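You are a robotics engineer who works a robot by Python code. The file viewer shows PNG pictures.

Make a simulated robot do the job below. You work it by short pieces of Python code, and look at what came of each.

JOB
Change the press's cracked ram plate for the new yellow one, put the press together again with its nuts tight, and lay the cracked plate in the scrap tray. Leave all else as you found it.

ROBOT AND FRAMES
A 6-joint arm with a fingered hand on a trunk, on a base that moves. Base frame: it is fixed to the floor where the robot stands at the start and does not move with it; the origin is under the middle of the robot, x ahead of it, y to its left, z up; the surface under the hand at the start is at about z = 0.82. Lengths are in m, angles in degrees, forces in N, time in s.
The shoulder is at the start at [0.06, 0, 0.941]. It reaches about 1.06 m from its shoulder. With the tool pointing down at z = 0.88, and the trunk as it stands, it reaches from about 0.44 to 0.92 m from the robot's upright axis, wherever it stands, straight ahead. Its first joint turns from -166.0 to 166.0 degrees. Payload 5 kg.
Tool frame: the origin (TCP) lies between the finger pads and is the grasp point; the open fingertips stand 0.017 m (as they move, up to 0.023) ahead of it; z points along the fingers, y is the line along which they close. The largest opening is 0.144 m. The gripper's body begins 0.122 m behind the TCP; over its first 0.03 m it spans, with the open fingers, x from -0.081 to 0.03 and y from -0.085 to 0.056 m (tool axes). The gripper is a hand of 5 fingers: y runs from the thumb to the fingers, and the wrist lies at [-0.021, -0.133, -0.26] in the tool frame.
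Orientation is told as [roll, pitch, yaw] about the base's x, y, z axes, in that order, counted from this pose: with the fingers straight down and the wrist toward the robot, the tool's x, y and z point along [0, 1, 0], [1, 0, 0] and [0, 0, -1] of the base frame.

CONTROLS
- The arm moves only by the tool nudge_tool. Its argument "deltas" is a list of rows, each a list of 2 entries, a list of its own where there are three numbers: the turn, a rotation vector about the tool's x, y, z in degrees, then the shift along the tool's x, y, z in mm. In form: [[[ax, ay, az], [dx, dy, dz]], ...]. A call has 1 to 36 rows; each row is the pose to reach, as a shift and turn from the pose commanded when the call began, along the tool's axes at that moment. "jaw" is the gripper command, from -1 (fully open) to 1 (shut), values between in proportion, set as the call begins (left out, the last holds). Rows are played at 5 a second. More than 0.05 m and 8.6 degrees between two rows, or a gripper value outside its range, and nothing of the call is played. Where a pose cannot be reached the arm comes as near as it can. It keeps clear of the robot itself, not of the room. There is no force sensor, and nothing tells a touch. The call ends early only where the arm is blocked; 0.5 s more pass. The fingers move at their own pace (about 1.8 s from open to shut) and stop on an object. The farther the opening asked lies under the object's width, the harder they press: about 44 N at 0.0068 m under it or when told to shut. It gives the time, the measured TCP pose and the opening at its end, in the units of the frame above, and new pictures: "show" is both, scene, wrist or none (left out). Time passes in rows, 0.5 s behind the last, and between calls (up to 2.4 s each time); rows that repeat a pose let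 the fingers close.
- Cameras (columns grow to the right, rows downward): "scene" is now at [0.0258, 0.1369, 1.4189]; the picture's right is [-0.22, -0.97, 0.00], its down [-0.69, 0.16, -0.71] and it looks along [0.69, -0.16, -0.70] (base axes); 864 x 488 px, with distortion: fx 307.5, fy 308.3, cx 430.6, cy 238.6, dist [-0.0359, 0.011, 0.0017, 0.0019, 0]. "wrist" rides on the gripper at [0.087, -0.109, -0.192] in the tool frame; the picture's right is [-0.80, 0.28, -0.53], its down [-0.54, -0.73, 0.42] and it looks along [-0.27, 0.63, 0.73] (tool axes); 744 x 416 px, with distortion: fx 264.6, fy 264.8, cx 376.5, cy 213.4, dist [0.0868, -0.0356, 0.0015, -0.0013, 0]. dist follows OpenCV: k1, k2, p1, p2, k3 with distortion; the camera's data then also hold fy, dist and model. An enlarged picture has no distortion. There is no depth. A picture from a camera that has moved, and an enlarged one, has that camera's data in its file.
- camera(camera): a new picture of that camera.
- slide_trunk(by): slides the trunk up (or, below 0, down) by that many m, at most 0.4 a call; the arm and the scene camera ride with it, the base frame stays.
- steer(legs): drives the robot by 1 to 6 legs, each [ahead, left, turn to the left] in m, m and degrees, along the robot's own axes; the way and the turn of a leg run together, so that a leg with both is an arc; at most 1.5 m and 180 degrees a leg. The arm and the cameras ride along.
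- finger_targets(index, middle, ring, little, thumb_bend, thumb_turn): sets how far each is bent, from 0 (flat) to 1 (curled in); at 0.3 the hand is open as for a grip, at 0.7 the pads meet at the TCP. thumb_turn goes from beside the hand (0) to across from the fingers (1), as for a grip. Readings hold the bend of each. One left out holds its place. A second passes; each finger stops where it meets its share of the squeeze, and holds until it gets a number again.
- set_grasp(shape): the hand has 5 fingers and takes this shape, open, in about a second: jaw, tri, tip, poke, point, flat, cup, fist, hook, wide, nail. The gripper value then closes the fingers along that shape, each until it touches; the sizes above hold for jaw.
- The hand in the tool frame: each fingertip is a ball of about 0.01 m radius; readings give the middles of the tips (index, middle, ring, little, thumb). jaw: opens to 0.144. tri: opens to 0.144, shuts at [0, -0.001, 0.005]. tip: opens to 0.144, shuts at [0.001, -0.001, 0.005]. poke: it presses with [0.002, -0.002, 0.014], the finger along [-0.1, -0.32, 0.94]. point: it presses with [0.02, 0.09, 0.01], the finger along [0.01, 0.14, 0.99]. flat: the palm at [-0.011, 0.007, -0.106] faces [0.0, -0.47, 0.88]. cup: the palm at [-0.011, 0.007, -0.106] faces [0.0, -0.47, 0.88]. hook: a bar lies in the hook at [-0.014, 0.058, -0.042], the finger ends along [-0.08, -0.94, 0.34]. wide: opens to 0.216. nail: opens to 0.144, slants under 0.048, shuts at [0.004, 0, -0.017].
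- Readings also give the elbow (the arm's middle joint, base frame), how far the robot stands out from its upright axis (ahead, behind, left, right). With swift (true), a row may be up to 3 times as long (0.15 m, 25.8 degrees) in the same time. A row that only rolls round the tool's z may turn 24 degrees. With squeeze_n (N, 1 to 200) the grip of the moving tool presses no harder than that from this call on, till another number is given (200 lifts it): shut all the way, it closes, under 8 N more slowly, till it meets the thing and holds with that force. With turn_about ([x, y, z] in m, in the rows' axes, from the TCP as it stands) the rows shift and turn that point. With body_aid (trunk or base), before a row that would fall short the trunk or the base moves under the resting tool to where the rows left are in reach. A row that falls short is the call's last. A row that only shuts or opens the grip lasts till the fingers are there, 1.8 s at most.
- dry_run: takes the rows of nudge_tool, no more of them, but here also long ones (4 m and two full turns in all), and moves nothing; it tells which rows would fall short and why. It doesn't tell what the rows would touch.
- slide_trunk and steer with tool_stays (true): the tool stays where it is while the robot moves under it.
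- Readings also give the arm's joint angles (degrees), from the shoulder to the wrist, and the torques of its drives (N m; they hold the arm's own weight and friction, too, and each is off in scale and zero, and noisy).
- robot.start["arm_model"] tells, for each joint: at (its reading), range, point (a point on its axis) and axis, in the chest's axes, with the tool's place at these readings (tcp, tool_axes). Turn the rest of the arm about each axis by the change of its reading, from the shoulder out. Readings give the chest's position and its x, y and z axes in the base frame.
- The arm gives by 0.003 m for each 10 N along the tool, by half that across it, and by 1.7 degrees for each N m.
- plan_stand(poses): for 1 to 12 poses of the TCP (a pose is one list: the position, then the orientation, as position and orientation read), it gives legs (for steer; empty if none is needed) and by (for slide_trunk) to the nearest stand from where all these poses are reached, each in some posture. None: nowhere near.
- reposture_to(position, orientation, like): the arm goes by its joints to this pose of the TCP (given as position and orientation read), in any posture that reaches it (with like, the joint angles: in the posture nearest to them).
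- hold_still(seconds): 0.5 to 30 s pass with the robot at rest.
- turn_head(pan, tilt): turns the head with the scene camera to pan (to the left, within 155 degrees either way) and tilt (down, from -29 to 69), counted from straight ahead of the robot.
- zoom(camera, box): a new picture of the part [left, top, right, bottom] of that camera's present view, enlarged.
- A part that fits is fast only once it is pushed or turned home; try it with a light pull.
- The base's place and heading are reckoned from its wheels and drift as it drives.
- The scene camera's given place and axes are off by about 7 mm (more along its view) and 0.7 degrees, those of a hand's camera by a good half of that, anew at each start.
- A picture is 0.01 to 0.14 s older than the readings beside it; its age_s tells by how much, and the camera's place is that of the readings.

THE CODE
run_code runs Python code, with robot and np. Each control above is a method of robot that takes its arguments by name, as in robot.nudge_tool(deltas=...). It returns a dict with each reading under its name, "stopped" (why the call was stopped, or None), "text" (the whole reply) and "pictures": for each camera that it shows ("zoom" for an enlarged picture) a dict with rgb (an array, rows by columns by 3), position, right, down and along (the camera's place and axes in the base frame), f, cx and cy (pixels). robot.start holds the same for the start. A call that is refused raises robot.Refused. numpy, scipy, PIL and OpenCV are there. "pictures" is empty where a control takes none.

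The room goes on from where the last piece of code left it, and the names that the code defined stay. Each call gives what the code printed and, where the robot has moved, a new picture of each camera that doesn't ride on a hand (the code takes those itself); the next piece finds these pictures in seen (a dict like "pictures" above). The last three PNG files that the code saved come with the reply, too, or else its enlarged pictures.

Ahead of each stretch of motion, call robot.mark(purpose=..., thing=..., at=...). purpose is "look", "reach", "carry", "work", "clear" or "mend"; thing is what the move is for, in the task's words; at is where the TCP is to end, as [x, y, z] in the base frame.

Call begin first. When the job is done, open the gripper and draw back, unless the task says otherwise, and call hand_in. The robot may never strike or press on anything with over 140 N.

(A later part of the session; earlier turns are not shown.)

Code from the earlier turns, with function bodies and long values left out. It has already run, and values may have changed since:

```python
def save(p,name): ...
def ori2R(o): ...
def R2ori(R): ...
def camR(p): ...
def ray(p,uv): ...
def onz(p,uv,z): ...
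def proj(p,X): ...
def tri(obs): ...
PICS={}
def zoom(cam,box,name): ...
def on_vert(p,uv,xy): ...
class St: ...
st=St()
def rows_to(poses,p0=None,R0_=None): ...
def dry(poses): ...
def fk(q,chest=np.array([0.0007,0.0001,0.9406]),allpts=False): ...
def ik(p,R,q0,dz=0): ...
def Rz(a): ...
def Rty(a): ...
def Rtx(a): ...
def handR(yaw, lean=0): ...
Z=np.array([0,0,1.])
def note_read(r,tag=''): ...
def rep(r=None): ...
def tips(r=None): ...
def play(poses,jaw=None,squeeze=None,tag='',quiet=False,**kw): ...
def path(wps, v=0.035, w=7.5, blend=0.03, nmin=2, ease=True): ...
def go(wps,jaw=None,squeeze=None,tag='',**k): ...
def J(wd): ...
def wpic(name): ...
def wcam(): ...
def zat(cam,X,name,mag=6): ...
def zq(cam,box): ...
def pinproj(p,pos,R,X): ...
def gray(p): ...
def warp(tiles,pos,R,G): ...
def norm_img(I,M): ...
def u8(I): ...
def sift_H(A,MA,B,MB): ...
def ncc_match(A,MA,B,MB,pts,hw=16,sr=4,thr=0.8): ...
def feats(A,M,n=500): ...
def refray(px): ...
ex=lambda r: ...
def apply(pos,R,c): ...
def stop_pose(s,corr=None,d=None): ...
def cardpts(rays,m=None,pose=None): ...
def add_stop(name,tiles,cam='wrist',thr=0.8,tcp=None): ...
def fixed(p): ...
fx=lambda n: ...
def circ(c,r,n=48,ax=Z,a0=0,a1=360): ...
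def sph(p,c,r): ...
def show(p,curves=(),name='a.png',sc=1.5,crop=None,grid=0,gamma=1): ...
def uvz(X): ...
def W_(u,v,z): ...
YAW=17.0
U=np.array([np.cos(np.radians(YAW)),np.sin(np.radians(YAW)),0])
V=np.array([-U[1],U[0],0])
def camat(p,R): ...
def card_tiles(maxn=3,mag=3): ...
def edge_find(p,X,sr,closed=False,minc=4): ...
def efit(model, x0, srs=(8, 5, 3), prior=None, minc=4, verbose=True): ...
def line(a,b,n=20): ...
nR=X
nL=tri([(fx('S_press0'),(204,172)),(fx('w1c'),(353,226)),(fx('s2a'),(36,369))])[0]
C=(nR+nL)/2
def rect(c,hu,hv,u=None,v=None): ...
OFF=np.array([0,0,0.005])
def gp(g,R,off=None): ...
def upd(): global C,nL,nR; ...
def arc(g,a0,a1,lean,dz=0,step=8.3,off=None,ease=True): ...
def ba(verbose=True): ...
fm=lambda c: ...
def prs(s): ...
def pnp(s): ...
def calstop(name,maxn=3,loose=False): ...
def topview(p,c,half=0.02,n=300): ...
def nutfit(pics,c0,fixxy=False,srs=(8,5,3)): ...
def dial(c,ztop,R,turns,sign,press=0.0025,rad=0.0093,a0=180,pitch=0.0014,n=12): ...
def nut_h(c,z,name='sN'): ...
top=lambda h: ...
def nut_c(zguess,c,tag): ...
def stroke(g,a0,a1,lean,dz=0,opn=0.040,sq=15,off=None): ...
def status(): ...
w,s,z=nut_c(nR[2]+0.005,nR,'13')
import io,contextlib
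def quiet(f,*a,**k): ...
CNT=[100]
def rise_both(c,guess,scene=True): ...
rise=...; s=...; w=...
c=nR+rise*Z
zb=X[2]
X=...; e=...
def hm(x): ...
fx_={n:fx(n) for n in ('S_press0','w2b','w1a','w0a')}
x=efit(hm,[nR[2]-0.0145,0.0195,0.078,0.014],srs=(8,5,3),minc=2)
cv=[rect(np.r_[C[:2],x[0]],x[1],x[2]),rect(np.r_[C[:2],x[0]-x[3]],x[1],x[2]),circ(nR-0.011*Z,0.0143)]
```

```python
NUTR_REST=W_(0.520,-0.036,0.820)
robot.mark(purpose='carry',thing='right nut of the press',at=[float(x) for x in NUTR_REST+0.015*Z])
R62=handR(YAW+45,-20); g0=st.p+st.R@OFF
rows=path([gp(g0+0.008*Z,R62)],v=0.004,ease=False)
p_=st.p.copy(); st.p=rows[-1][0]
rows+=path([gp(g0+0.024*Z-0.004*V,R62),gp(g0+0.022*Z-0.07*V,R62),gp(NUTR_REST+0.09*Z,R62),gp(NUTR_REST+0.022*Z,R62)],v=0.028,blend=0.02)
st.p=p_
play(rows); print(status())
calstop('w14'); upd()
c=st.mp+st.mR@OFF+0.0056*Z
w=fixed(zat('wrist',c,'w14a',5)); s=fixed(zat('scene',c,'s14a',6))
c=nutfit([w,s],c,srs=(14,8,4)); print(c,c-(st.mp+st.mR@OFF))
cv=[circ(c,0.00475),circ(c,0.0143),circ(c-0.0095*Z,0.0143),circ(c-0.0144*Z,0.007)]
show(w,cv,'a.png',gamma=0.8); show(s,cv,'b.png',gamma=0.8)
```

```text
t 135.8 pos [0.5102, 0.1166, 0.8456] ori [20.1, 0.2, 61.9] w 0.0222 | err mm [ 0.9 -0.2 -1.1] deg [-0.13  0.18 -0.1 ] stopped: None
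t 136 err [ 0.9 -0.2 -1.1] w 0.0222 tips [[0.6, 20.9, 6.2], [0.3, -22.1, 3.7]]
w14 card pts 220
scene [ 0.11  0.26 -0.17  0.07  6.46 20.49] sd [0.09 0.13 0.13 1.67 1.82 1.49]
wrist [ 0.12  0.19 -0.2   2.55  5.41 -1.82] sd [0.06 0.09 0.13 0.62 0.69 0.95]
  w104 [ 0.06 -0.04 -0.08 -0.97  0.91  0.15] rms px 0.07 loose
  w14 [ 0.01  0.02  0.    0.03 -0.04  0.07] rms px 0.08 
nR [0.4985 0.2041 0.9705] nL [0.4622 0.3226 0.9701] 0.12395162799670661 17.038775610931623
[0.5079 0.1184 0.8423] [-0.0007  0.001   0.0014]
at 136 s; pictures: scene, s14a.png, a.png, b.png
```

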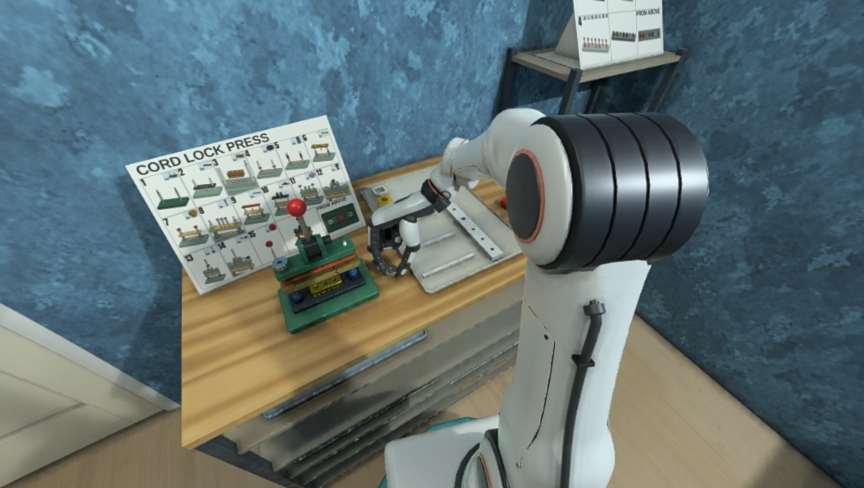

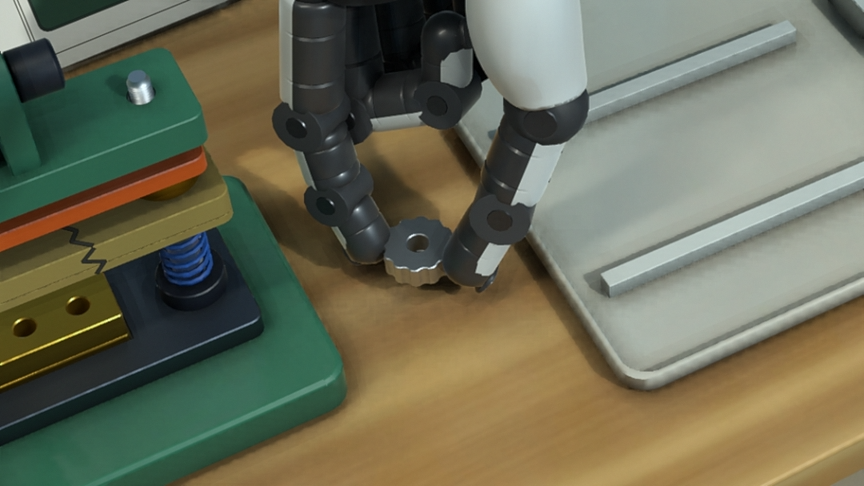

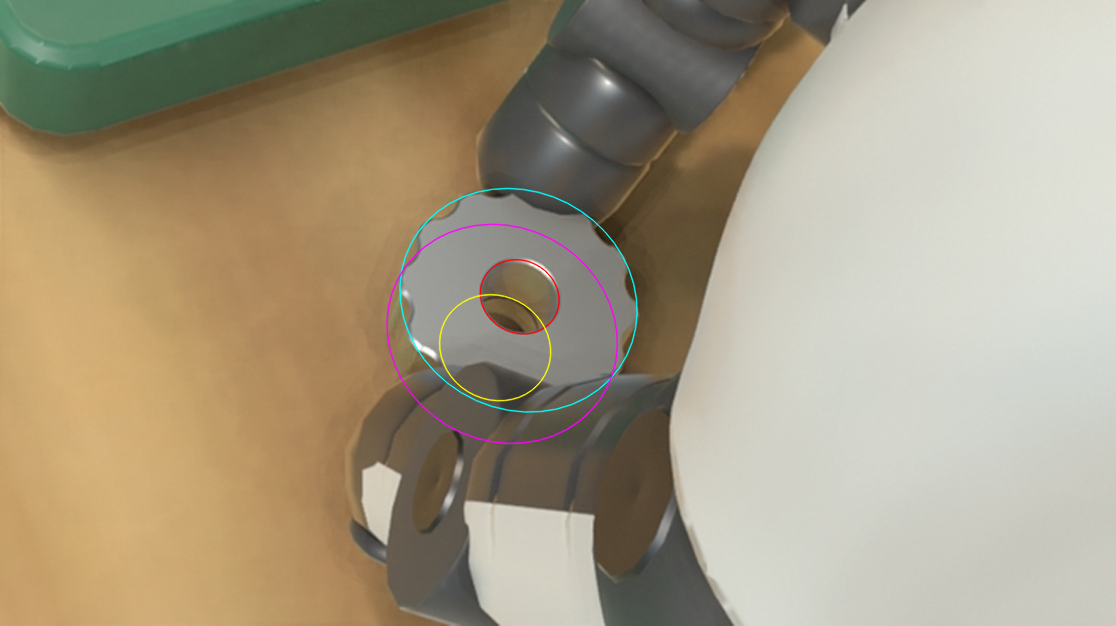

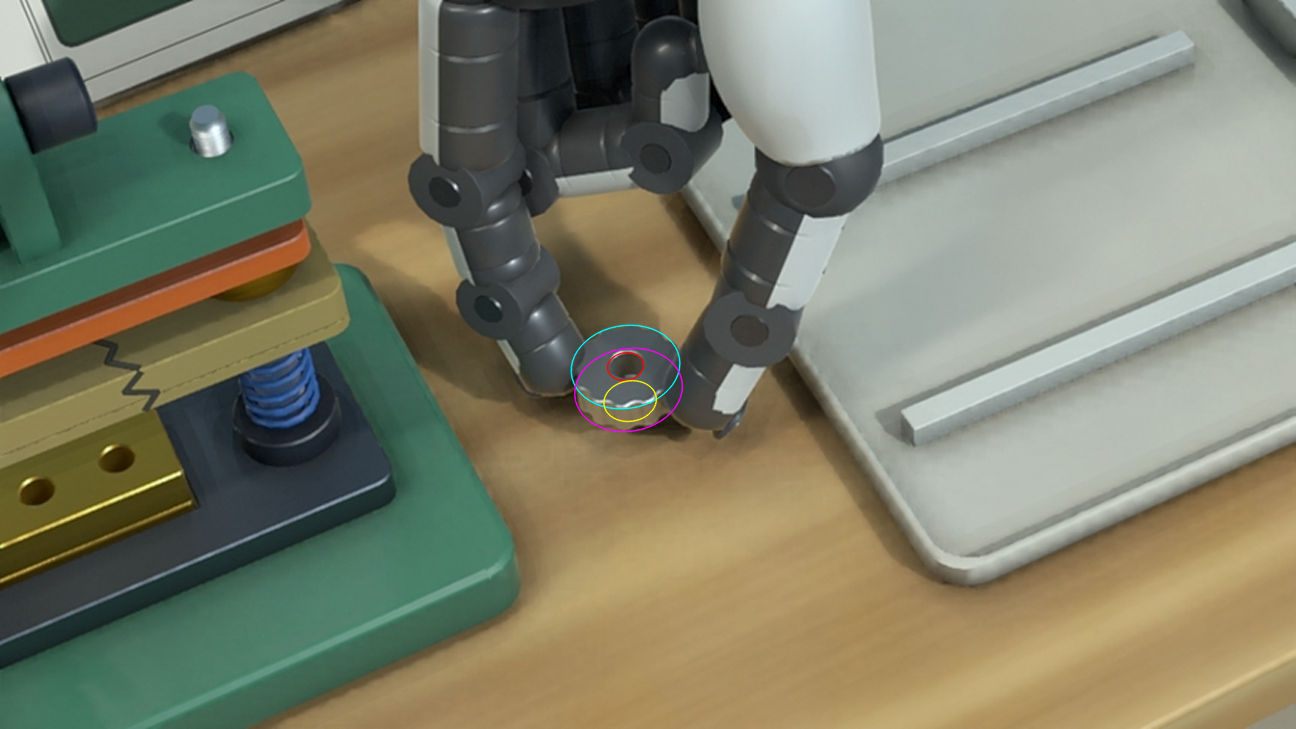

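```python
p_=st.p.copy()
play([(p_-d*Z,st.R) for d in (0.004,0.008,0.0105,0.012)]); print(status(),st.r['joint torques'])
calstop('w15',2,loose=True)
c=st.mp+st.mR@OFF+0.003*Z
w=fixed(zat('wrist',c,'w15a',5)); s=fixed(zat('scene',c,'s15a',6))
c=nutfit([w,s],c,srs=(14,8,4)); print(c,c-(st.mp+st.mR@OFF), st.mp+st.mR@OFF)
zat('wrist',np.r_[C[:2],0.90]-0.03*V,'w15b',2.2)
print('card BR',tri([(fx('w1a'),(586,103)),(fx('w0a'),(686,65)),(fx('w0b'),(108,179))])[0])
```

```text
t 136.7 pos [0.5094, 0.1174, 0.8375] ori [19.9, 0.0, 61.9] w 0.0222 | err mm [0.1 0.6 2.8] deg [-0.05 -0.09 -0.1 ] stopped: None
t 137 err [0.1 0.6 2.8] w 0.0222 tips [[0.6, 20.9, 6.2], [1.0, -21.3, 3.6]] [-0.26, -26.13, 0.35, -15.01, 1.33, 0.48, -0.26]
w15 card pts 203
  w15 [ 0.01 -0.06  0.01 -0.12  0.12 -0.68] rms px 0.08 loose
[0.5082 0.1189 0.8345] [0.0003 0.0007 0.0017] [0.5079 0.1182 0.8328]
card BR [0.6991 0.1641 0.8205]
at 137 s; pictures: scene, w15a.png, s15a.png, w15b.png
```

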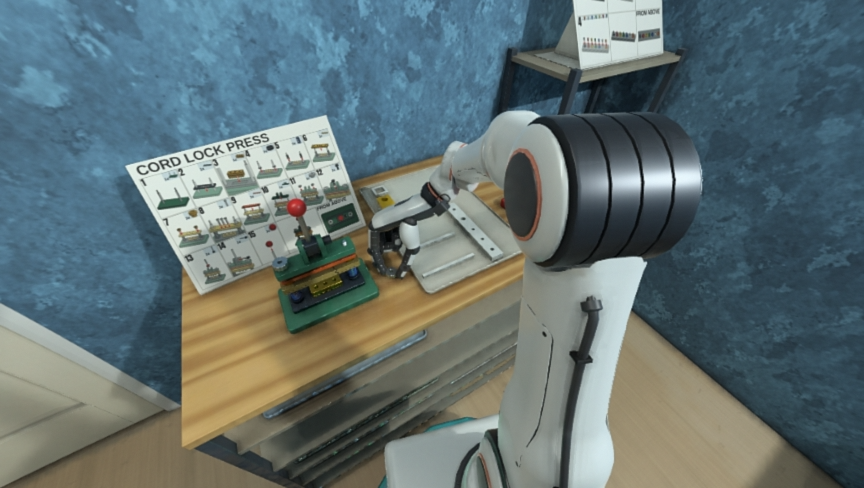

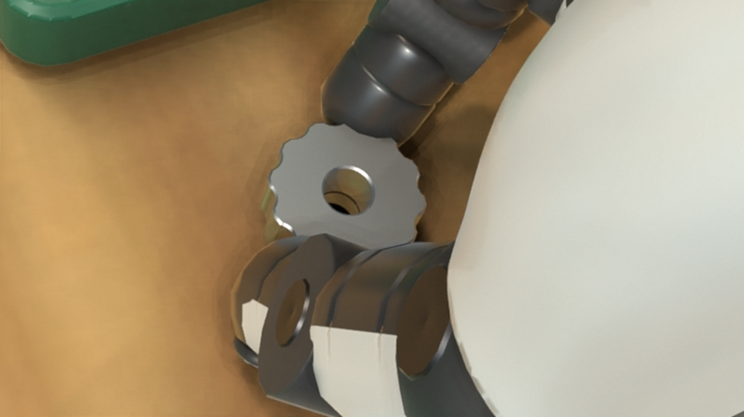

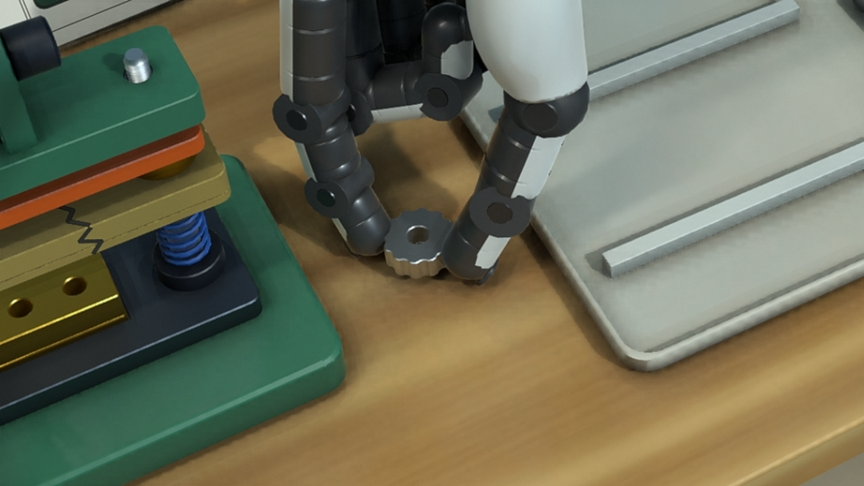

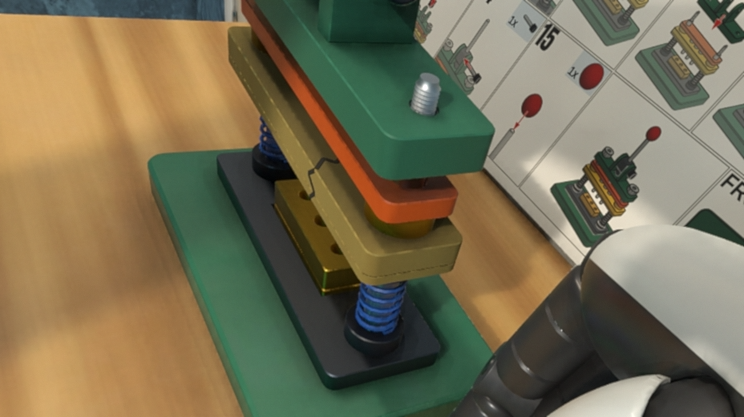

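```python
a=zat('wrist',np.r_[nR[:2],0.948],'w15c',5); b=zat('wrist',np.r_[nR[:2],0.905],'w15d',5); c_=zat('wrist',np.r_[nR[:2],0.855],'w15e',4)
zat('scene',np.r_[nR[:2],0.95],'s15b',6)
show(fx('w15c'),[],'a.png',grid=50,gamma=0.7); show(fx('w15d'),[],'b.png',grid=50,gamma=0.7); show(fx('w15e'),[],'c.png',grid=50,gamma=0.7)
```

```text
at 137 s; pictures: a.png, b.png, c.png
```

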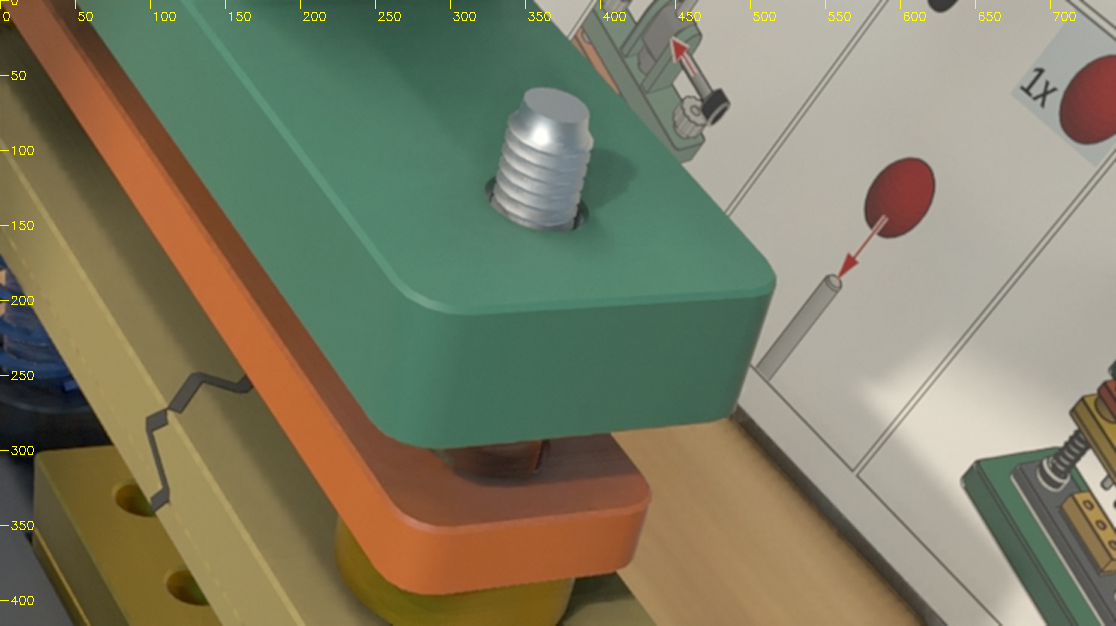

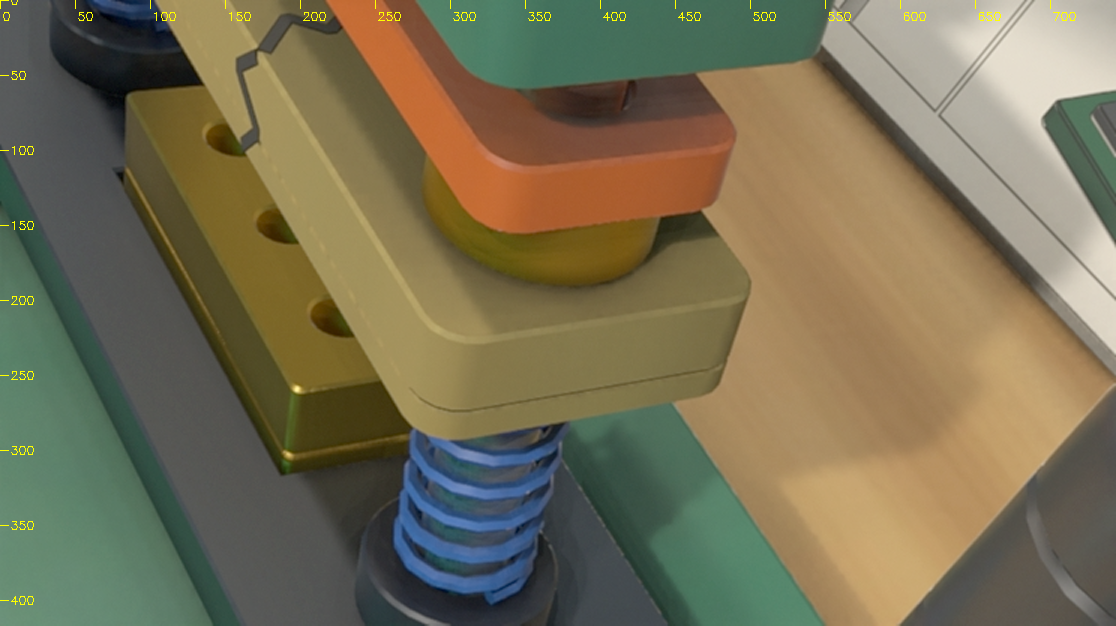

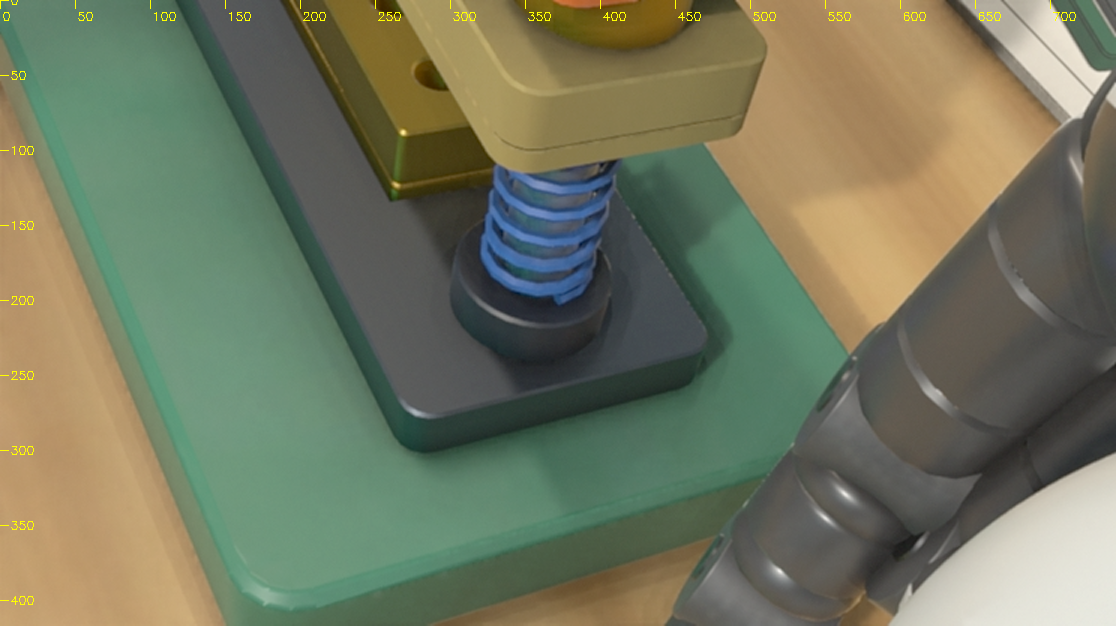

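```python
fx_={n:fx(n) for n in ('S_press0','w2b','w1a','w0a','w15c','w15d','w15e','s15b')}
def platemodel(x,views):
    zt,hu,hv,th=x; c=np.r_[C[:2],zt]; out=[]
    L=lambda u,v0,v1,dz=0:line(c+u*U+v0*V+dz*Z,c+u*U+v1*V+dz*Z,12)
    E=lambda dz=0:line(c-(hu-0.007)*U-hv*V+dz*Z,c+(hu-0.007)*U-hv*V+dz*Z,12)
    for n,kind in views:
        p=fx_[n]
        if kind=='end': out+=[(p,L(-hu,-0.068,-0.03)),(p,L(-hu,-0.068,-0.03,-th)),(p,E()),(p,E(-th))]
        if kind=='front': out+=[(p,L(-hu,-0.065,0.065)),(p,L(-hu,-0.065,0.065,-th))]
    return out
def init(pend,pn,tr,bl):
    pass
# first guesses from the near right corners
for nm,a,b in (('head',(615,93),(266,200)),('orange',(613,126),(264,348))):
    print(nm,uvz(tri([(fx_['S_press0'],a),(fx_['w15c'],b)])[0]-np.r_[C[:2],0]))
print('ram',uvz(tri([(fx_['S_press0'],(637,168)),(fx_['w15d'],(297,222))])[0]-np.r_[C[:2],0]))
print('stud top',tri([(fx_['s15b'],(0,0)),(fx_['w15c'],(371,70))])[0] if 0 else on_vert(fx_['w15c'],(371,70),nR), nR)
HP=efit(lambda x:platemodel(x,[('w15c','end'),('S_press0','front')]),[0.956,0.0196,0.0776,0.0142],srs=(10,6,3),minc=2); print('head',HP)
OP=efit(lambda x:platemodel(x,[('w15c','end'),('w15d','end'),('S_press0','front')]),[0.932,0.0155,0.0776,0.008],srs=(14,8,3),minc=2); print('orange',OP)
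RP=efit(lambda x:platemodel(x,[('w15d','end'),('S_press0','front')]),[0.913,0.019,0.080,0.015],srs=(14,8,3),minc=2); print('ram',RP)
cv=[]
for x in (HP,OP,RP): cv+=[rect(np.r_[C[:2],x[0]],x[1],x[2]),rect(np.r_[C[:2],x[0]-x[3]],x[1],x[2])]
show(fx_['S_press0'],cv,'a.png'); show(fx_['w15c'],cv,'b.png'); show(fx_['w15d'],cv,'c.png')
```

```text
head [-0.0207 -0.0765  0.9566]
orange [-0.0148 -0.0741  0.9331]
ram [-0.0192 -0.0779  0.9138]
stud top (array([0.4985, 0.2041, 0.965 ]), np.float64(1.3666072410500499e-05)) [0.4985 0.2041 0.9705]
fit: n 72 med|res| 0.22
head [0.9512 0.0156 0.071  0.0137]
fit: n 114 med|res| 0.24
orange [0.9306 0.0135 0.0736 0.0082]
fit: n 72 med|res| 0.22
ram [0.9145 0.0192 0.0787 0.0144]
at 137 s; pictures: a.png, b.png, c.png
```

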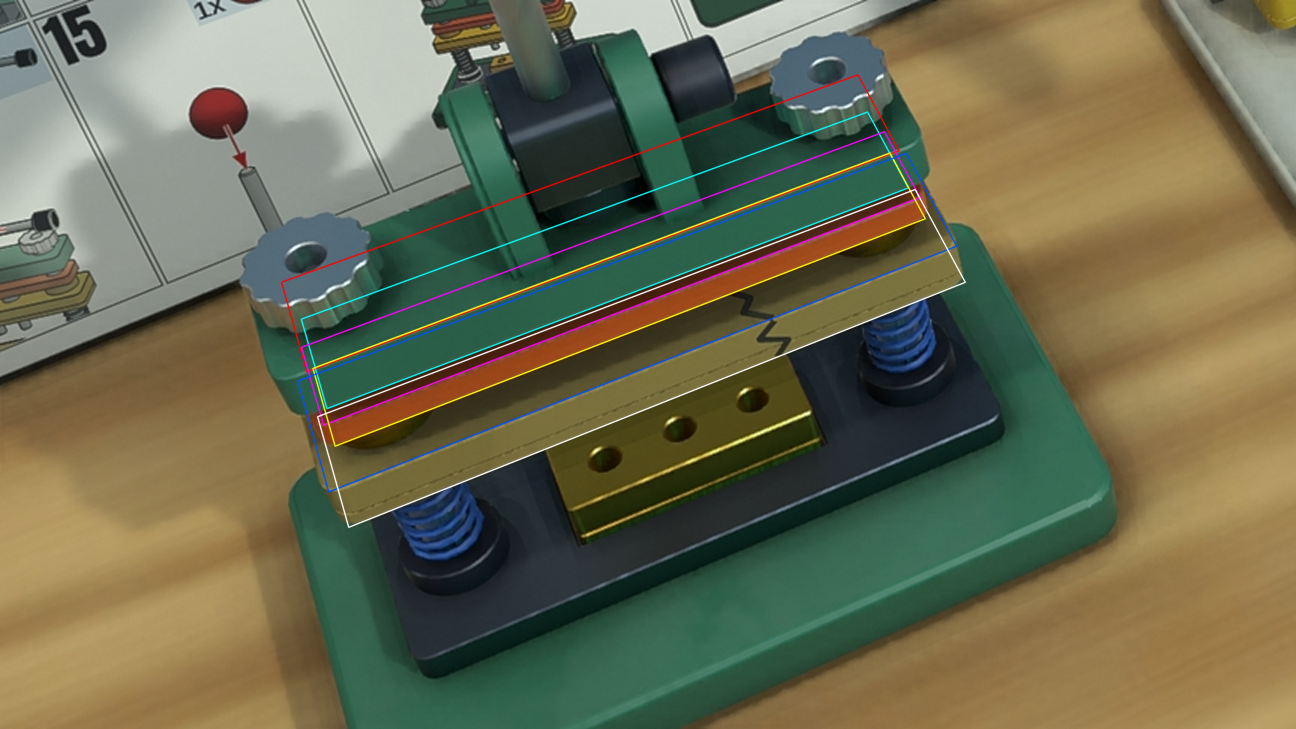

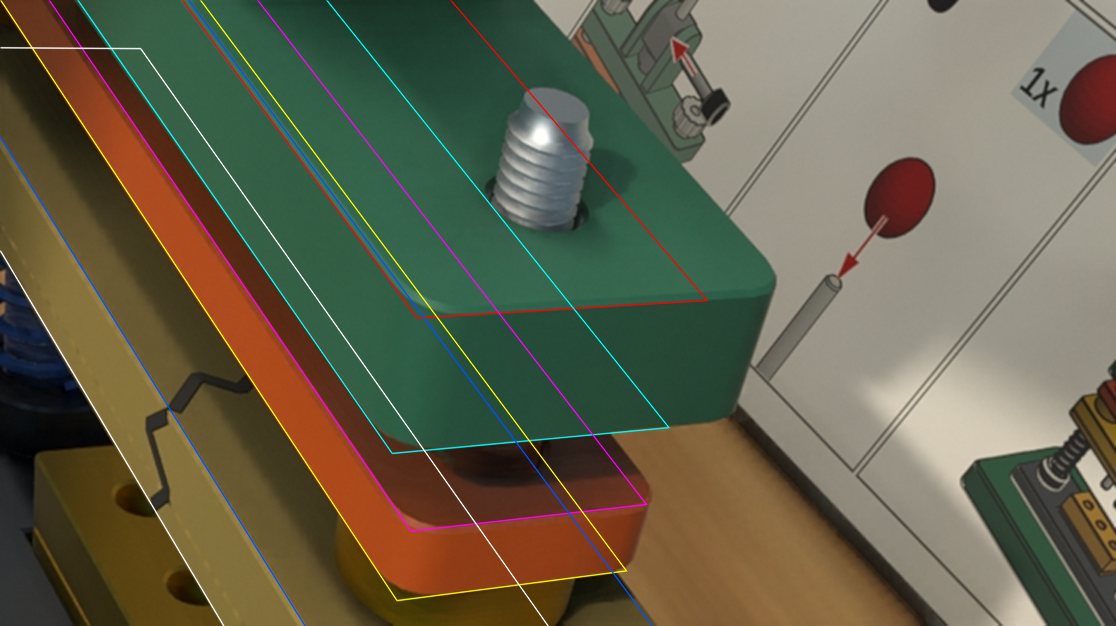

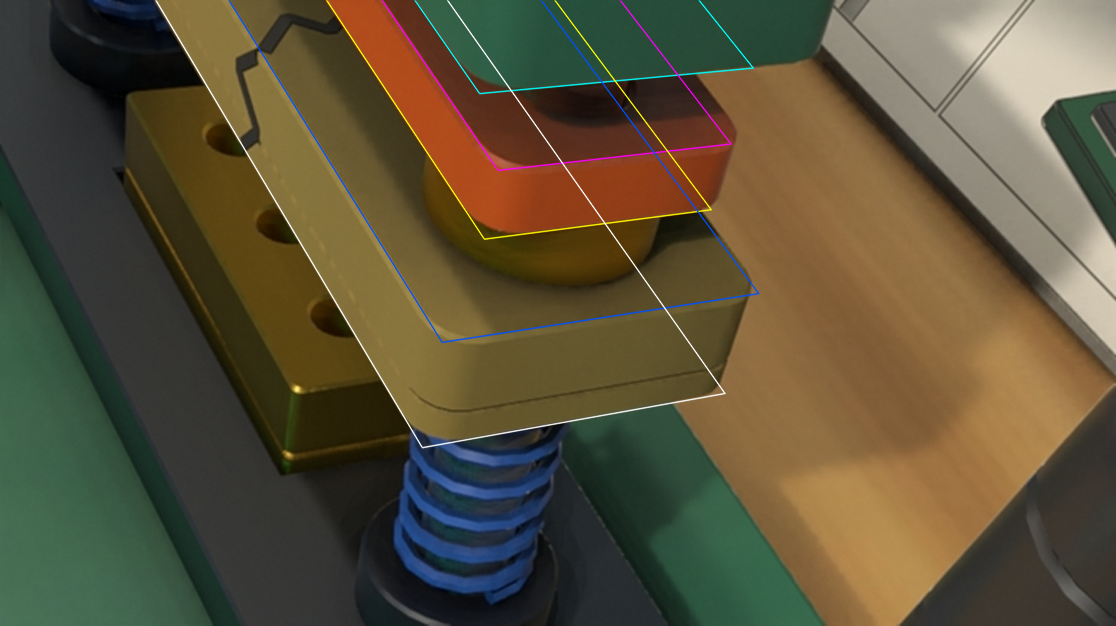

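```python
HP=np.array([nR[2]-0.0144,0.0196,0.0776,0.0142]); OP=np.array([0.931,0.014,0.074,0.008])
def hand_spheres(wd=0.04,shape='tip'):
    h=wd/2+0.01; S=[]
    def cap(a,b,r,n=4): S.extend([(np.array(a)+(np.array(b)-a)*t,r) for t in np.linspace(0,1,n)])
    xs=[0.0] if shape in('tip','nail') else ([0.009,-0.016] if shape=='tri' else [0.009,-0.016,-0.039,-0.061])
    for x in xs:
        cap([x,h,0.005],[x,h+0.013,-0.018],0.0105); cap([x,h+0.013,-0.018],[x+0.004,0.038+0.6*h,-0.05],0.0125); cap([x+0.004,0.038+0.6*h,-0.05],[x+0.008,0.042,-0.105],0.0135)
    for x in [-0.014,-0.037,-0.058][len(xs)-1:]:
        cap([x,0.042,-0.10],[x,0.04,-0.052],0.013); cap([x,0.04,-0.052],[x,0.005,-0.052],0.0125); cap([x,0.005,-0.052],[x,-0.008,-0.08],0.011)
    cap([0,-h,0.004],[0,-h-0.015,-0.02],0.012); cap([0,-h-0.015,-0.02],[0,-0.045-0.5*h,-0.055],0.014); cap([0.005,-0.05-0.3*h,-0.07],[0.006,-0.055,-0.12],0.027)
    for x in (-0.064,-0.04,-0.015,0.012): cap([x,0.038,-0.112],[x,-0.066,-0.165],0.019,6)
    cap([0.087,-0.109,-0.2],[-0.02,-0.1,-0.21],0.024,6); cap([-0.02,-0.08,-0.19],[-0.021,-0.133,-0.26],0.052)
    return np.array([s[0] for s in S]),np.array([s[1] for s in S])
def dbox(Q,c,h): 
    d=np.abs(Q-np.array(c))-np.array(h); return np.linalg.norm(np.maximum(d,0),axis=1)+np.minimum(d.max(1),0)
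def dcap(Q,a,b,r):
    a=np.array(a);b=np.array(b);t=np.clip((Q-a)@(b-a)/max((b-a)@(b-a),1e-12),0,1); return np.linalg.norm(Q-a-t[:,None]*(b-a),axis=1)-r
def obst(X,head=True):
    Q=np.c_[X@U,X@V,X[:,2]]; cu,cv,_=uvz(C); o={}
    if head:
        o['knob']=dcap(Q,[cu,cv,1.0755],[cu,cv,1.0756],0.019); o['rod']=dcap(Q,[cu,cv,0.99],[cu,cv,1.07],0.0058)
        o['ears']=dbox(Q,[cu,cv,0.977],[0.017,0.0225,0.021]); o['pin']=dbox(Q,[cu,cv-0.03,0.9825],[0.0085,0.0085,0.0085]); o['head']=dbox(Q,[cu,cv,0.949],[0.0196,0.0776,0.007])
    o['stack']=dbox(Q,[cu,cv,0.867],[0.02,0.08,0.047]); o['base']=dbox(Q,[cu,cv,0.827],[0.06,0.11,0.007]); o['table']=Q[:,2]-0.82
    cp=cardpts(refray(np.array([[0,800.],[1090,800],[1090,0]]))); e1=cp[0]-cp[1]; e2=cp[2]-cp[1]; l1,l2=np.linalg.norm(e1),np.linalg.norm(e2); e1/=l1; e2-=e1*(e1@e2); e2/=np.linalg.norm(e2)
    o['card']=dbox((X-cp[1])@np.array([e1,e2,np.cross(e1,e2)]).T,[l1/2,l2/2,0],[l1/2+0.012,l2/2+0.005,0.003])
    return o
def clear(poses,wd=0.04,shape='tip',head=True,skip=()):
    S,r=hand_spheres(wd,shape); best={}
    for k,(p,R) in enumerate(poses):
        for n,d in obst(p+S@R.T,head).items():
            m=float((d-r).min())
            if n not in skip and (n not in best or m<best[n][0]): best[n]=(m,k)
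    return {n:(round(m*1000),k) for n,(m,k) in best.items() if m<0.03}
gL=nL-0.003*Z
for lean in (42,50):
    for th in (-60,-50,-40,0,50,60,70): print(lean,th,clear([gp(gL,handR(YAW+th,lean))],skip=('head','stack')))
print('R',[clear([gp(nR-0.004*Z,handR(YAW+th,-20))],skip=('head','stack')) for th in (-45,45)])
g0=st.p+st.R@OFF
wps=[gp(g0+0.05*Z,R62),gp(W_(0.49,-0.02,1.02),handR(YAW+30,-5)),gp(W_(0.47,0.11,1.12),handR(YAW,22)),gp(gL+0.05*V+0.07*Z,handR(YAW-35,45)),gp(gL+0.008*V+0.022*Z,handR(YAW-50,48))]
rows=path(wps); print(len(rows),clear(rows)); print(dry(rows)); print(dry([gp(gL,handR(YAW+th,48)) for th in (0,-50,-55,0,60,65)]))
```

```text
42 -60 {'knob': (8, 0), 'rod': (11, 0), 'ears': (3, 0)}
42 -50 {'knob': (13, 0), 'rod': (17, 0), 'ears': (6, 0)}
42 -40 {'knob': (18, 0), 'rod': (24, 0), 'ears': (11, 0)}
42 0 {}
42 50 {'ears': (5, 0)}
42 60 {'rod': (27, 0), 'ears': (1, 0)}
42 70 {'rod': (21, 0), 'ears': (-3, 0)}
50 -60 {'knob': (16, 0), 'rod': (21, 0), 'ears': (3, 0)}
50 -50 {'knob': (22, 0), 'rod': (28, 0), 'ears': (6, 0)}
50 -40 {'knob': (28, 0), 'ears': (11, 0)}
50 0 {}
50 50 {'ears': (5, 0)}
50 60 {'rod': (28, 0), 'ears': (2, 0)}
50 70 {'rod': (22, 0), 'ears': (-3, 0)}
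R [{'knob': (29, 0), 'ears': (7, 0), 'pin': (3, 0)}, {'ears': (8, 0), 'pin': (4, 0)}]
21 {'knob': (7, 13), 'rod': (24, 13), 'ears': (14, 20), 'head': (23, 20), 'stack': (27, 1), 'base': (7, 0), 'table': (10, 0)}
would fall short: row 19, 20, 21 (row 19: joint 5 at its end (1 is at the shoulder); short by 0.005 m and 2.0 degrees; the last pose is in reach with the trunk moved by 0.05 m; with body_aid the robot looks for a place from which the rows are in reach)
fingertips at the last pose, as now bent (base frame): [[0.477, 0.318, 0.988], [0.488, 0.38, 1.056], [0.481, 0.375, 1.08], [0.477, 0.371, 1.098], [0.442, 0.344, 0.988]]
would fall short: row 3 (row 3: joint 5 at its end (1 is at the shoulder); short by 0.002 m and 5.0 degrees; another posture of the arm reaches the last pose; with body_aid the robot looks for a place from which the rows are in reach)
fingertips at the last pose, as now bent (base frame): [[0.465, 0.344, 0.966], [0.404, 0.328, 1.034], [0.412, 0.324, 1.058], [0.417, 0.322, 1.076], [0.457, 0.301, 0.966]]
at 137 s; pictures: scene
```

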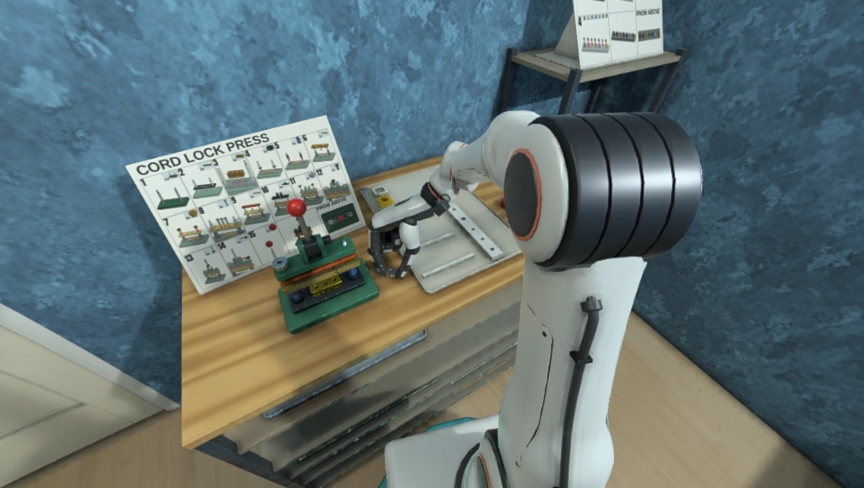

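```python
LL=42
wps=[gp(g0+0.05*Z,R62),gp(W_(0.49,-0.02,1.02),handR(YAW+30,-5)),gp(W_(0.465,0.06,1.125),handR(YAW+5,15)),gp(W_(0.485,0.19,1.115),handR(YAW-20,34)),gp(gL+0.04*V+0.06*Z,handR(YAW-40,LL)),gp(gL+0.008*V+0.022*Z,handR(YAW-45,LL))]
rows=[(st.p+0.002*Z,st.R)]+path(wps); cl=clear(rows); d=dry(rows); print(len(rows),cl,d[:200]); print(dry([gp(gL,handR(YAW+th,LL)) for th in (0,-45,0,52)])[:200])
assert d.startswith('every') and cl.get('knob',(30,))[0]>12
robot.mark(purpose='clear',thing='right nut of the press',at=[float(x) for x in wps[0][0]])
play([(st.p+0.002*Z,st.R)],jaw=J(0.040))
robot.mark(purpose='reach',thing='left nut of the press',at=[float(x) for x in gp(gL,handR(YAW-45,LL))[0]])
go(wps)
wpic('w16'); calstop('w16'); upd()
w=fixed(zat('wrist',nL,'w16a',4)); s=fixed(zat('scene',nL,'s16a',5))
tp=st.mp+tips()@st.mR.T
for p,n in((w,'a.png'),(s,'b.png')): show(p,[sph(p,tp[0],0.01),sph(p,tp[4],0.01),circ(nL,0.0143),circ(nL-0.0144*Z,0.007)],n,gamma=0.8,sc=1.2)
```

```text
22 {'knob': (14, 21), 'rod': (27, 21), 'ears': (16, 21), 'head': (23, 21), 'stack': (27, 2), 'base': (5, 0), 'table': (1, 0)} every row is in reach
fingertips at the last pose, as now bent (base frame): [[0.478, 0.32, 0.988], [0.48, 0.376, 1.062], [0.473, 0.368, 1.085], [0.468, 0.362, 1.102], [0.441, 0.342, 0.989]]
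every row is in reach
fingertips at the last pose, as now bent (base frame): [[0.47, 0.342, 0.966], [0.414, 0.338, 1.04], [0.423, 0.332, 1.063], [0.429, 0.328, 1.08], [0.452, 0.303, 0.967]]
t 137.4 pos [0.5076, 0.1181, 0.8375] ori [19.9, 0.0, 61.9] w 0.0241 | err mm [-1.7  1.3  0.8] deg [-0.05 -0.09 -0.1 ] stopped: None
t 142.2 pos [0.4612, 0.3333, 0.9925] ori [-42.3, 0.1, -27.7] w 0.0428 | err mm [-0.2  0.1 -0.4] deg [-0.22  0.23  0.3 ] stopped: None
w16 card pts 197
scene [ 0.11  0.31 -0.16 -0.27  6.27 20.91] sd [0.08 0.09 0.06 1.2  1.23 1.39]
wrist [ 0.11  0.27 -0.17  2.41  5.36 -1.69] sd [0.05 0.06 0.05 0.35 0.38 0.68]
  w15 [-0.03 -0.06  0.   -0.21  0.04 -0.76] rms px 0.08 loose
  w16 [ 0.04  0.02 -0.02  0.09 -0.02 -0.11] rms px 0.09 
nR [0.4986 0.2039 0.9705] nL [0.4624 0.3223 0.9703] 0.12384037526973708 17.006268121984082
at 142 s; pictures: scene, s16a.png, a.png, b.png
```

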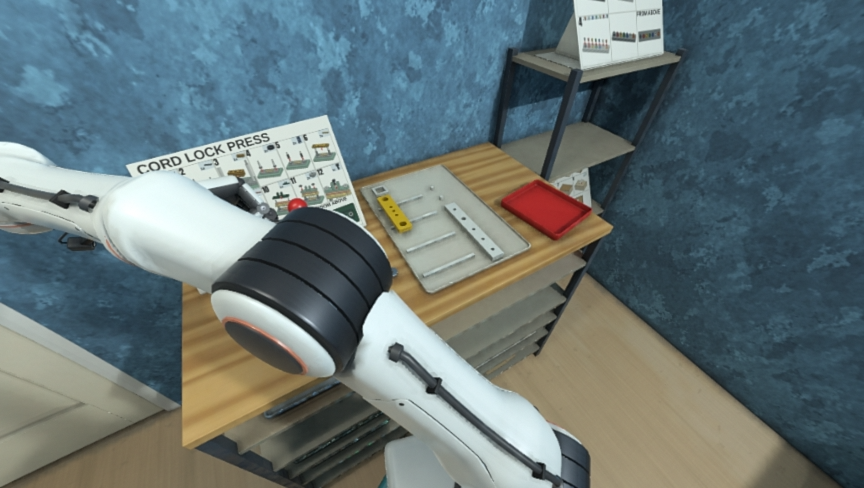

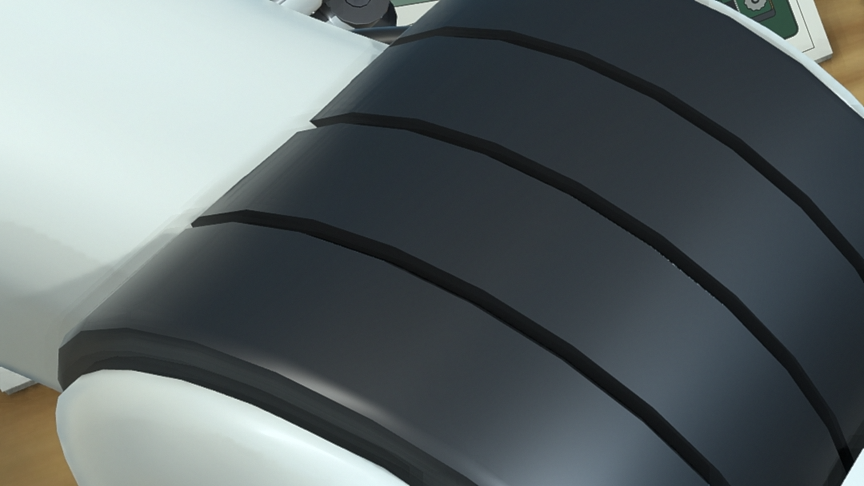

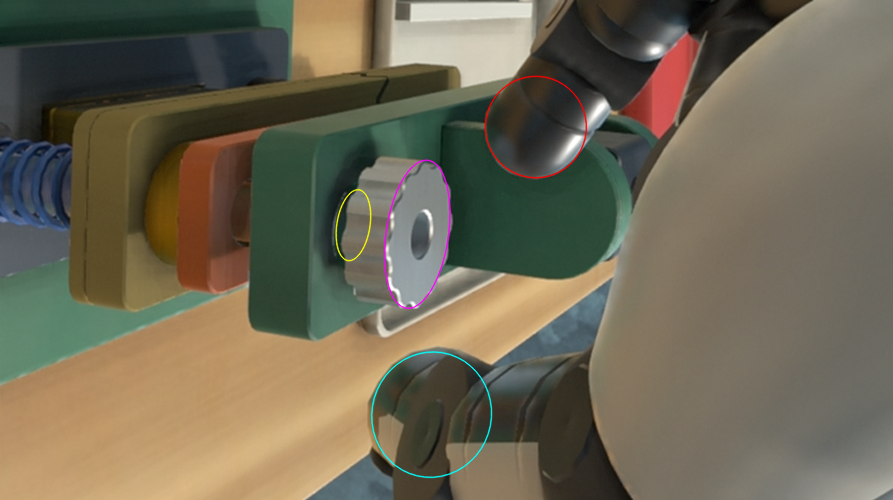

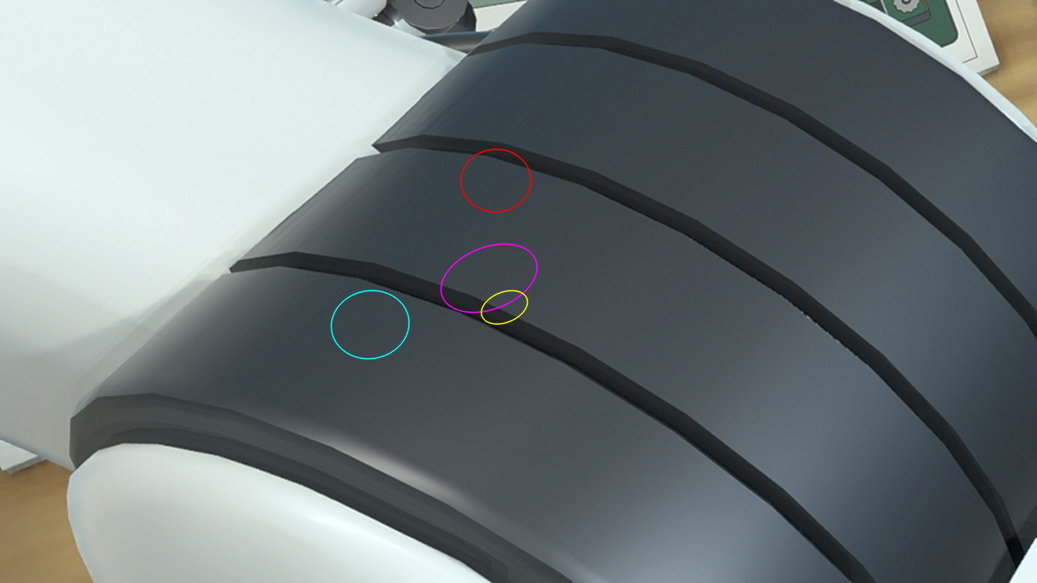

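```python
zoom('scene',[490,170,610,245],'s16red'); zoom('scene',[355,160,475,240],'s16far'); zoom('scene',[385,215,535,298],'s16near')
gL=nL-0.0035*Z
go([gp(gL+0.008*Z+0.002*V,handR(YAW-45,LL)),gp(gL,handR(YAW-45,LL))],v=0.01,blend=0.005)
robot.mark(purpose='work',thing='left nut of the press',at=[float(x) for x in st.p])
play([gp(gL,handR(YAW-45,LL))]+arc(gL,-45,52,LL,dz=0.0004,step=8.5),jaw=1,squeeze=30); print(status())
a,b,w,s=rise_both(nL,0.0004); print(a,b)
tp=st.mp+tips()@st.mR.T; c=nL+a*Z
show(w,[sph(w,tp[0],0.01),circ(c,0.0143),circ(c,0.00475)],'a.png',gamma=0.8,sc=1.2); show(s,[circ(c,0.0143)],'b.png',sc=1)
save(PICS['s16near'],'c.png')
```

```text
t 143.7 pos [0.4636, 0.326, 0.9721] ori [-42.3, -0.2, -28.0] w 0.0407 | err mm [-0.4  0.7  1.6] deg [-0.36 -0.04 -0.  ] stopped: None
t 148.1 pos [0.4608, 0.3248, 0.9711] ori [-42.3, -0.1, 68.9] w 0.0182 | err mm [1.5 1.3 0.2] deg [-0.01 -0.32 -0.1 ] stopped: None
t 148 err [1.5 1.3 0.2] w 0.0182 tips [[0.8, 20.0, 6.3], [0.1, -21.9, 5.2]]
0.0010931830052606228 0.00039999999999995595
at 148 s; pictures: scene, a.png, b.png, c.png
```

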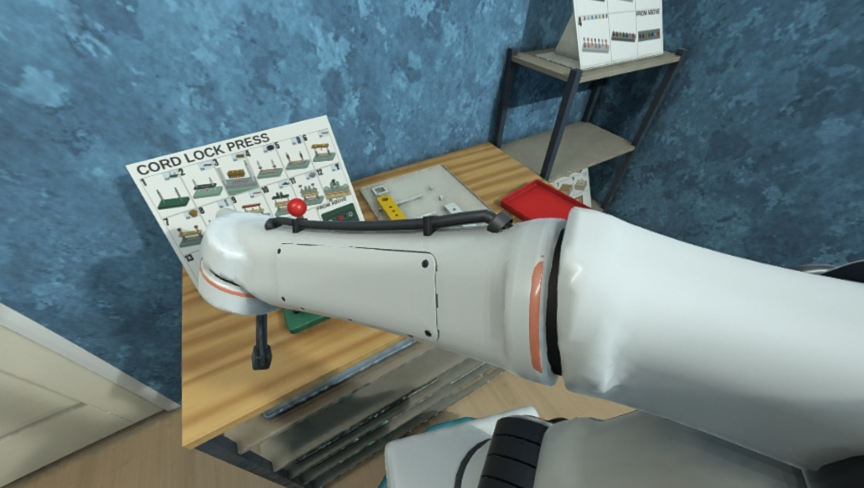

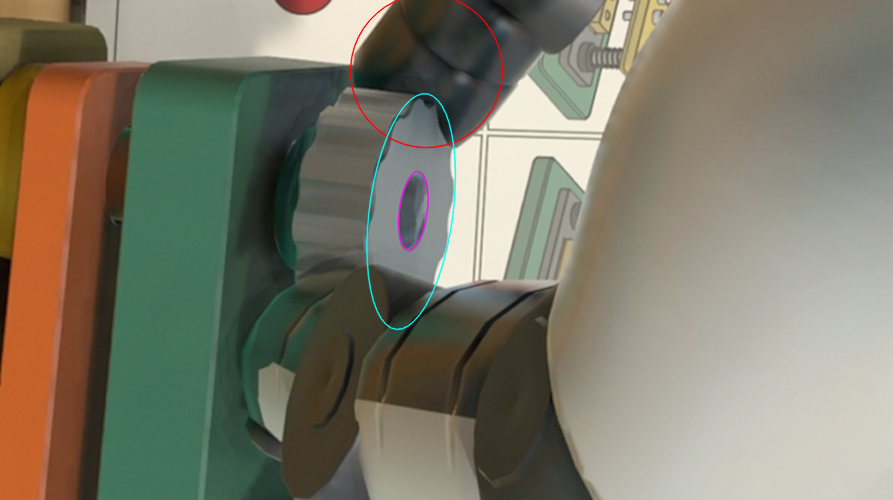

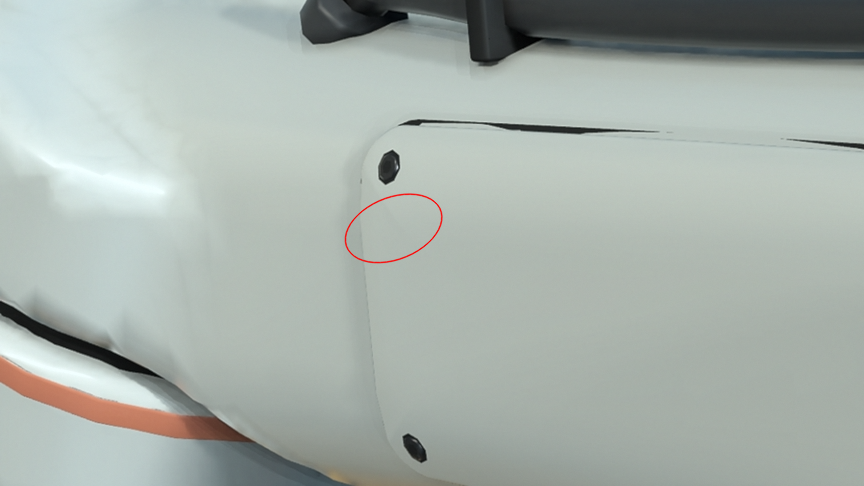

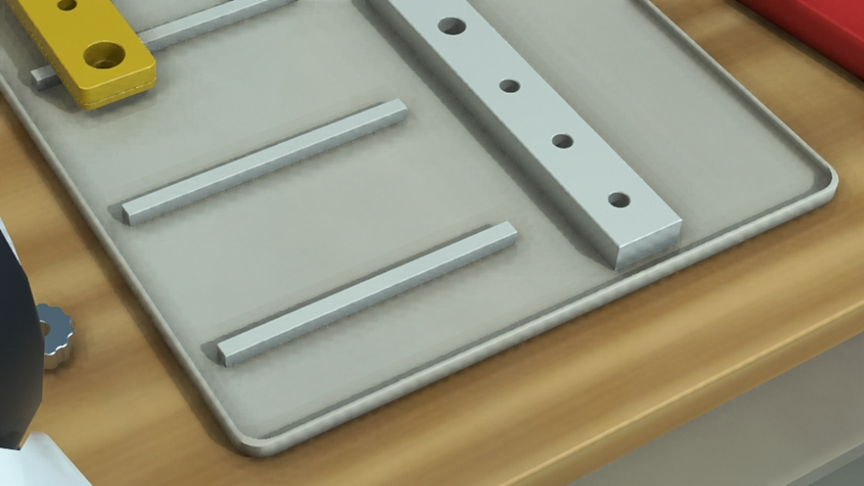

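```python
print('baseline',nutfit([fx('w16a')],nL,True)[2]-nL[2])
rise=0.00034; bias=0.0007; nstroke=1
for k in range(17):
    pull=rise>0.0043
    stroke(nL+(rise-0.0035)*Z,-45,52,LL,dz=0.0028 if pull else 0.0006); nstroke+=1
    if st.bad: break
    a,b,w,s=rise_both(nL,rise+bias+(0.0012 if pull else 0.0004),scene=False); new=a-bias; print(nstroke,'rise %.2f'%(new*1000),status())
    jump=new-rise; rise=new
    if (pull and jump>0.0012) or jump<-0.0008 or jump>0.002: break
c=nL+a*Z
show(w,[circ(c,0.0143),circ(c,0.00475)],'a.png',gamma=0.8,sc=1.2)
```

```text
baseline 0.0006392942588510087
2 rise 0.61 t 160 err [-3.9  1.   2.1] w 0.0278 tips [[0.9, 22.8, 4.0], [1.8, -18.5, 4.5]]
3 rise 0.76 t 168 err [-5.2  1.7  3.2] w 0.0244 tips [[1.0, 21.4, 5.1], [3.2, -19.8, 4.0]]
4 rise 1.06 t 176 err [-5.5  0.8  1.9] w 0.0282 tips [[1.2, 23.7, 3.8], [3.9, -19.7, 3.5]]
5 rise 1.31 t 184 err [-3.6  1.2  1.4] w 0.0235 tips [[1.0, 20.2, 4.4], [1.7, -17.9, 3.9]]
6 rise 1.44 t 196 err [-6.1 -0.4  1.6] w 0.0227 tips [[-0.1, 22.0, 4.5], [2.0, -20.2, 4.1]]
7 rise 1.99 t 205 err [-4.5  0.3  1.1] w 0.0276 tips [[1.2, 24.2, 4.5], [3.2, -19.5, 3.8]]
8 rise 1.90 t 214 err [-0.3 -1.4 -0.9] w 0.0276 tips [[1.3, 21.9, 3.3], [0.8, -18.9, 3.3]]
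9 rise 2.49 t 226 err [-5.  -0.1  0.9] w 0.0243 tips [[0.9, 22.2, 4.9], [1.7, -17.9, 4.1]]
10 rise 2.53 t 234 err [ 0.2 -1.1 -2.2] w 0.0256 tips [[-0.4, 22.1, 4.8], [-0.4, -22.2, 2.4]]
11 rise 3.08 t 243 err [-0.4 -1.5 -1.9] w 0.0260 tips [[0.7, 21.0, 4.0], [0.3, -18.5, 3.4]]
12 rise 3.09 t 251 err [ 0.1  0.2 -1.9] w 0.0229 tips [[0.4, 20.0, 4.7], [-0.3, -18.9, 2.5]]
13 rise 3.54 t 260 err [ 0.2 -0.1 -1.6] w 0.0201 tips [[-0.7, 22.9, 6.2], [0.3, -21.3, 3.9]]
14 rise 3.69 t 268 err [ 0.  -1.4 -1.3] w 0.0203 tips [[1.5, 21.5, 7.0], [-0.5, -22.2, 4.5]]
15 rise 4.06 t 276 err [ 0.8 -0.7 -2.1] w 0.0199 tips [[-0.2, 21.7, 5.9], [-1.0, -20.6, 4.2]]
16 rise 4.56 t 284 err [ 1.2 -0.1 -2.3] w 0.0219 tips [[0.6, 21.3, 6.4], [0.0, -20.0, 3.0]]
17 rise 4.83 t 292 err [ 0.4 -0.6 -2.8] w 0.0207 tips [[1.4, 22.9, 5.4], [1.0, -20.9, 3.7]]
18 rise 6.93 t 301 err [-2.1 -0.5 -0.7] w 0.0214 tips [[0.2, 20.6, 5.5], [0.2, -20.0, 4.0]]
at 301 s; pictures: scene, wN.png, a.png
```

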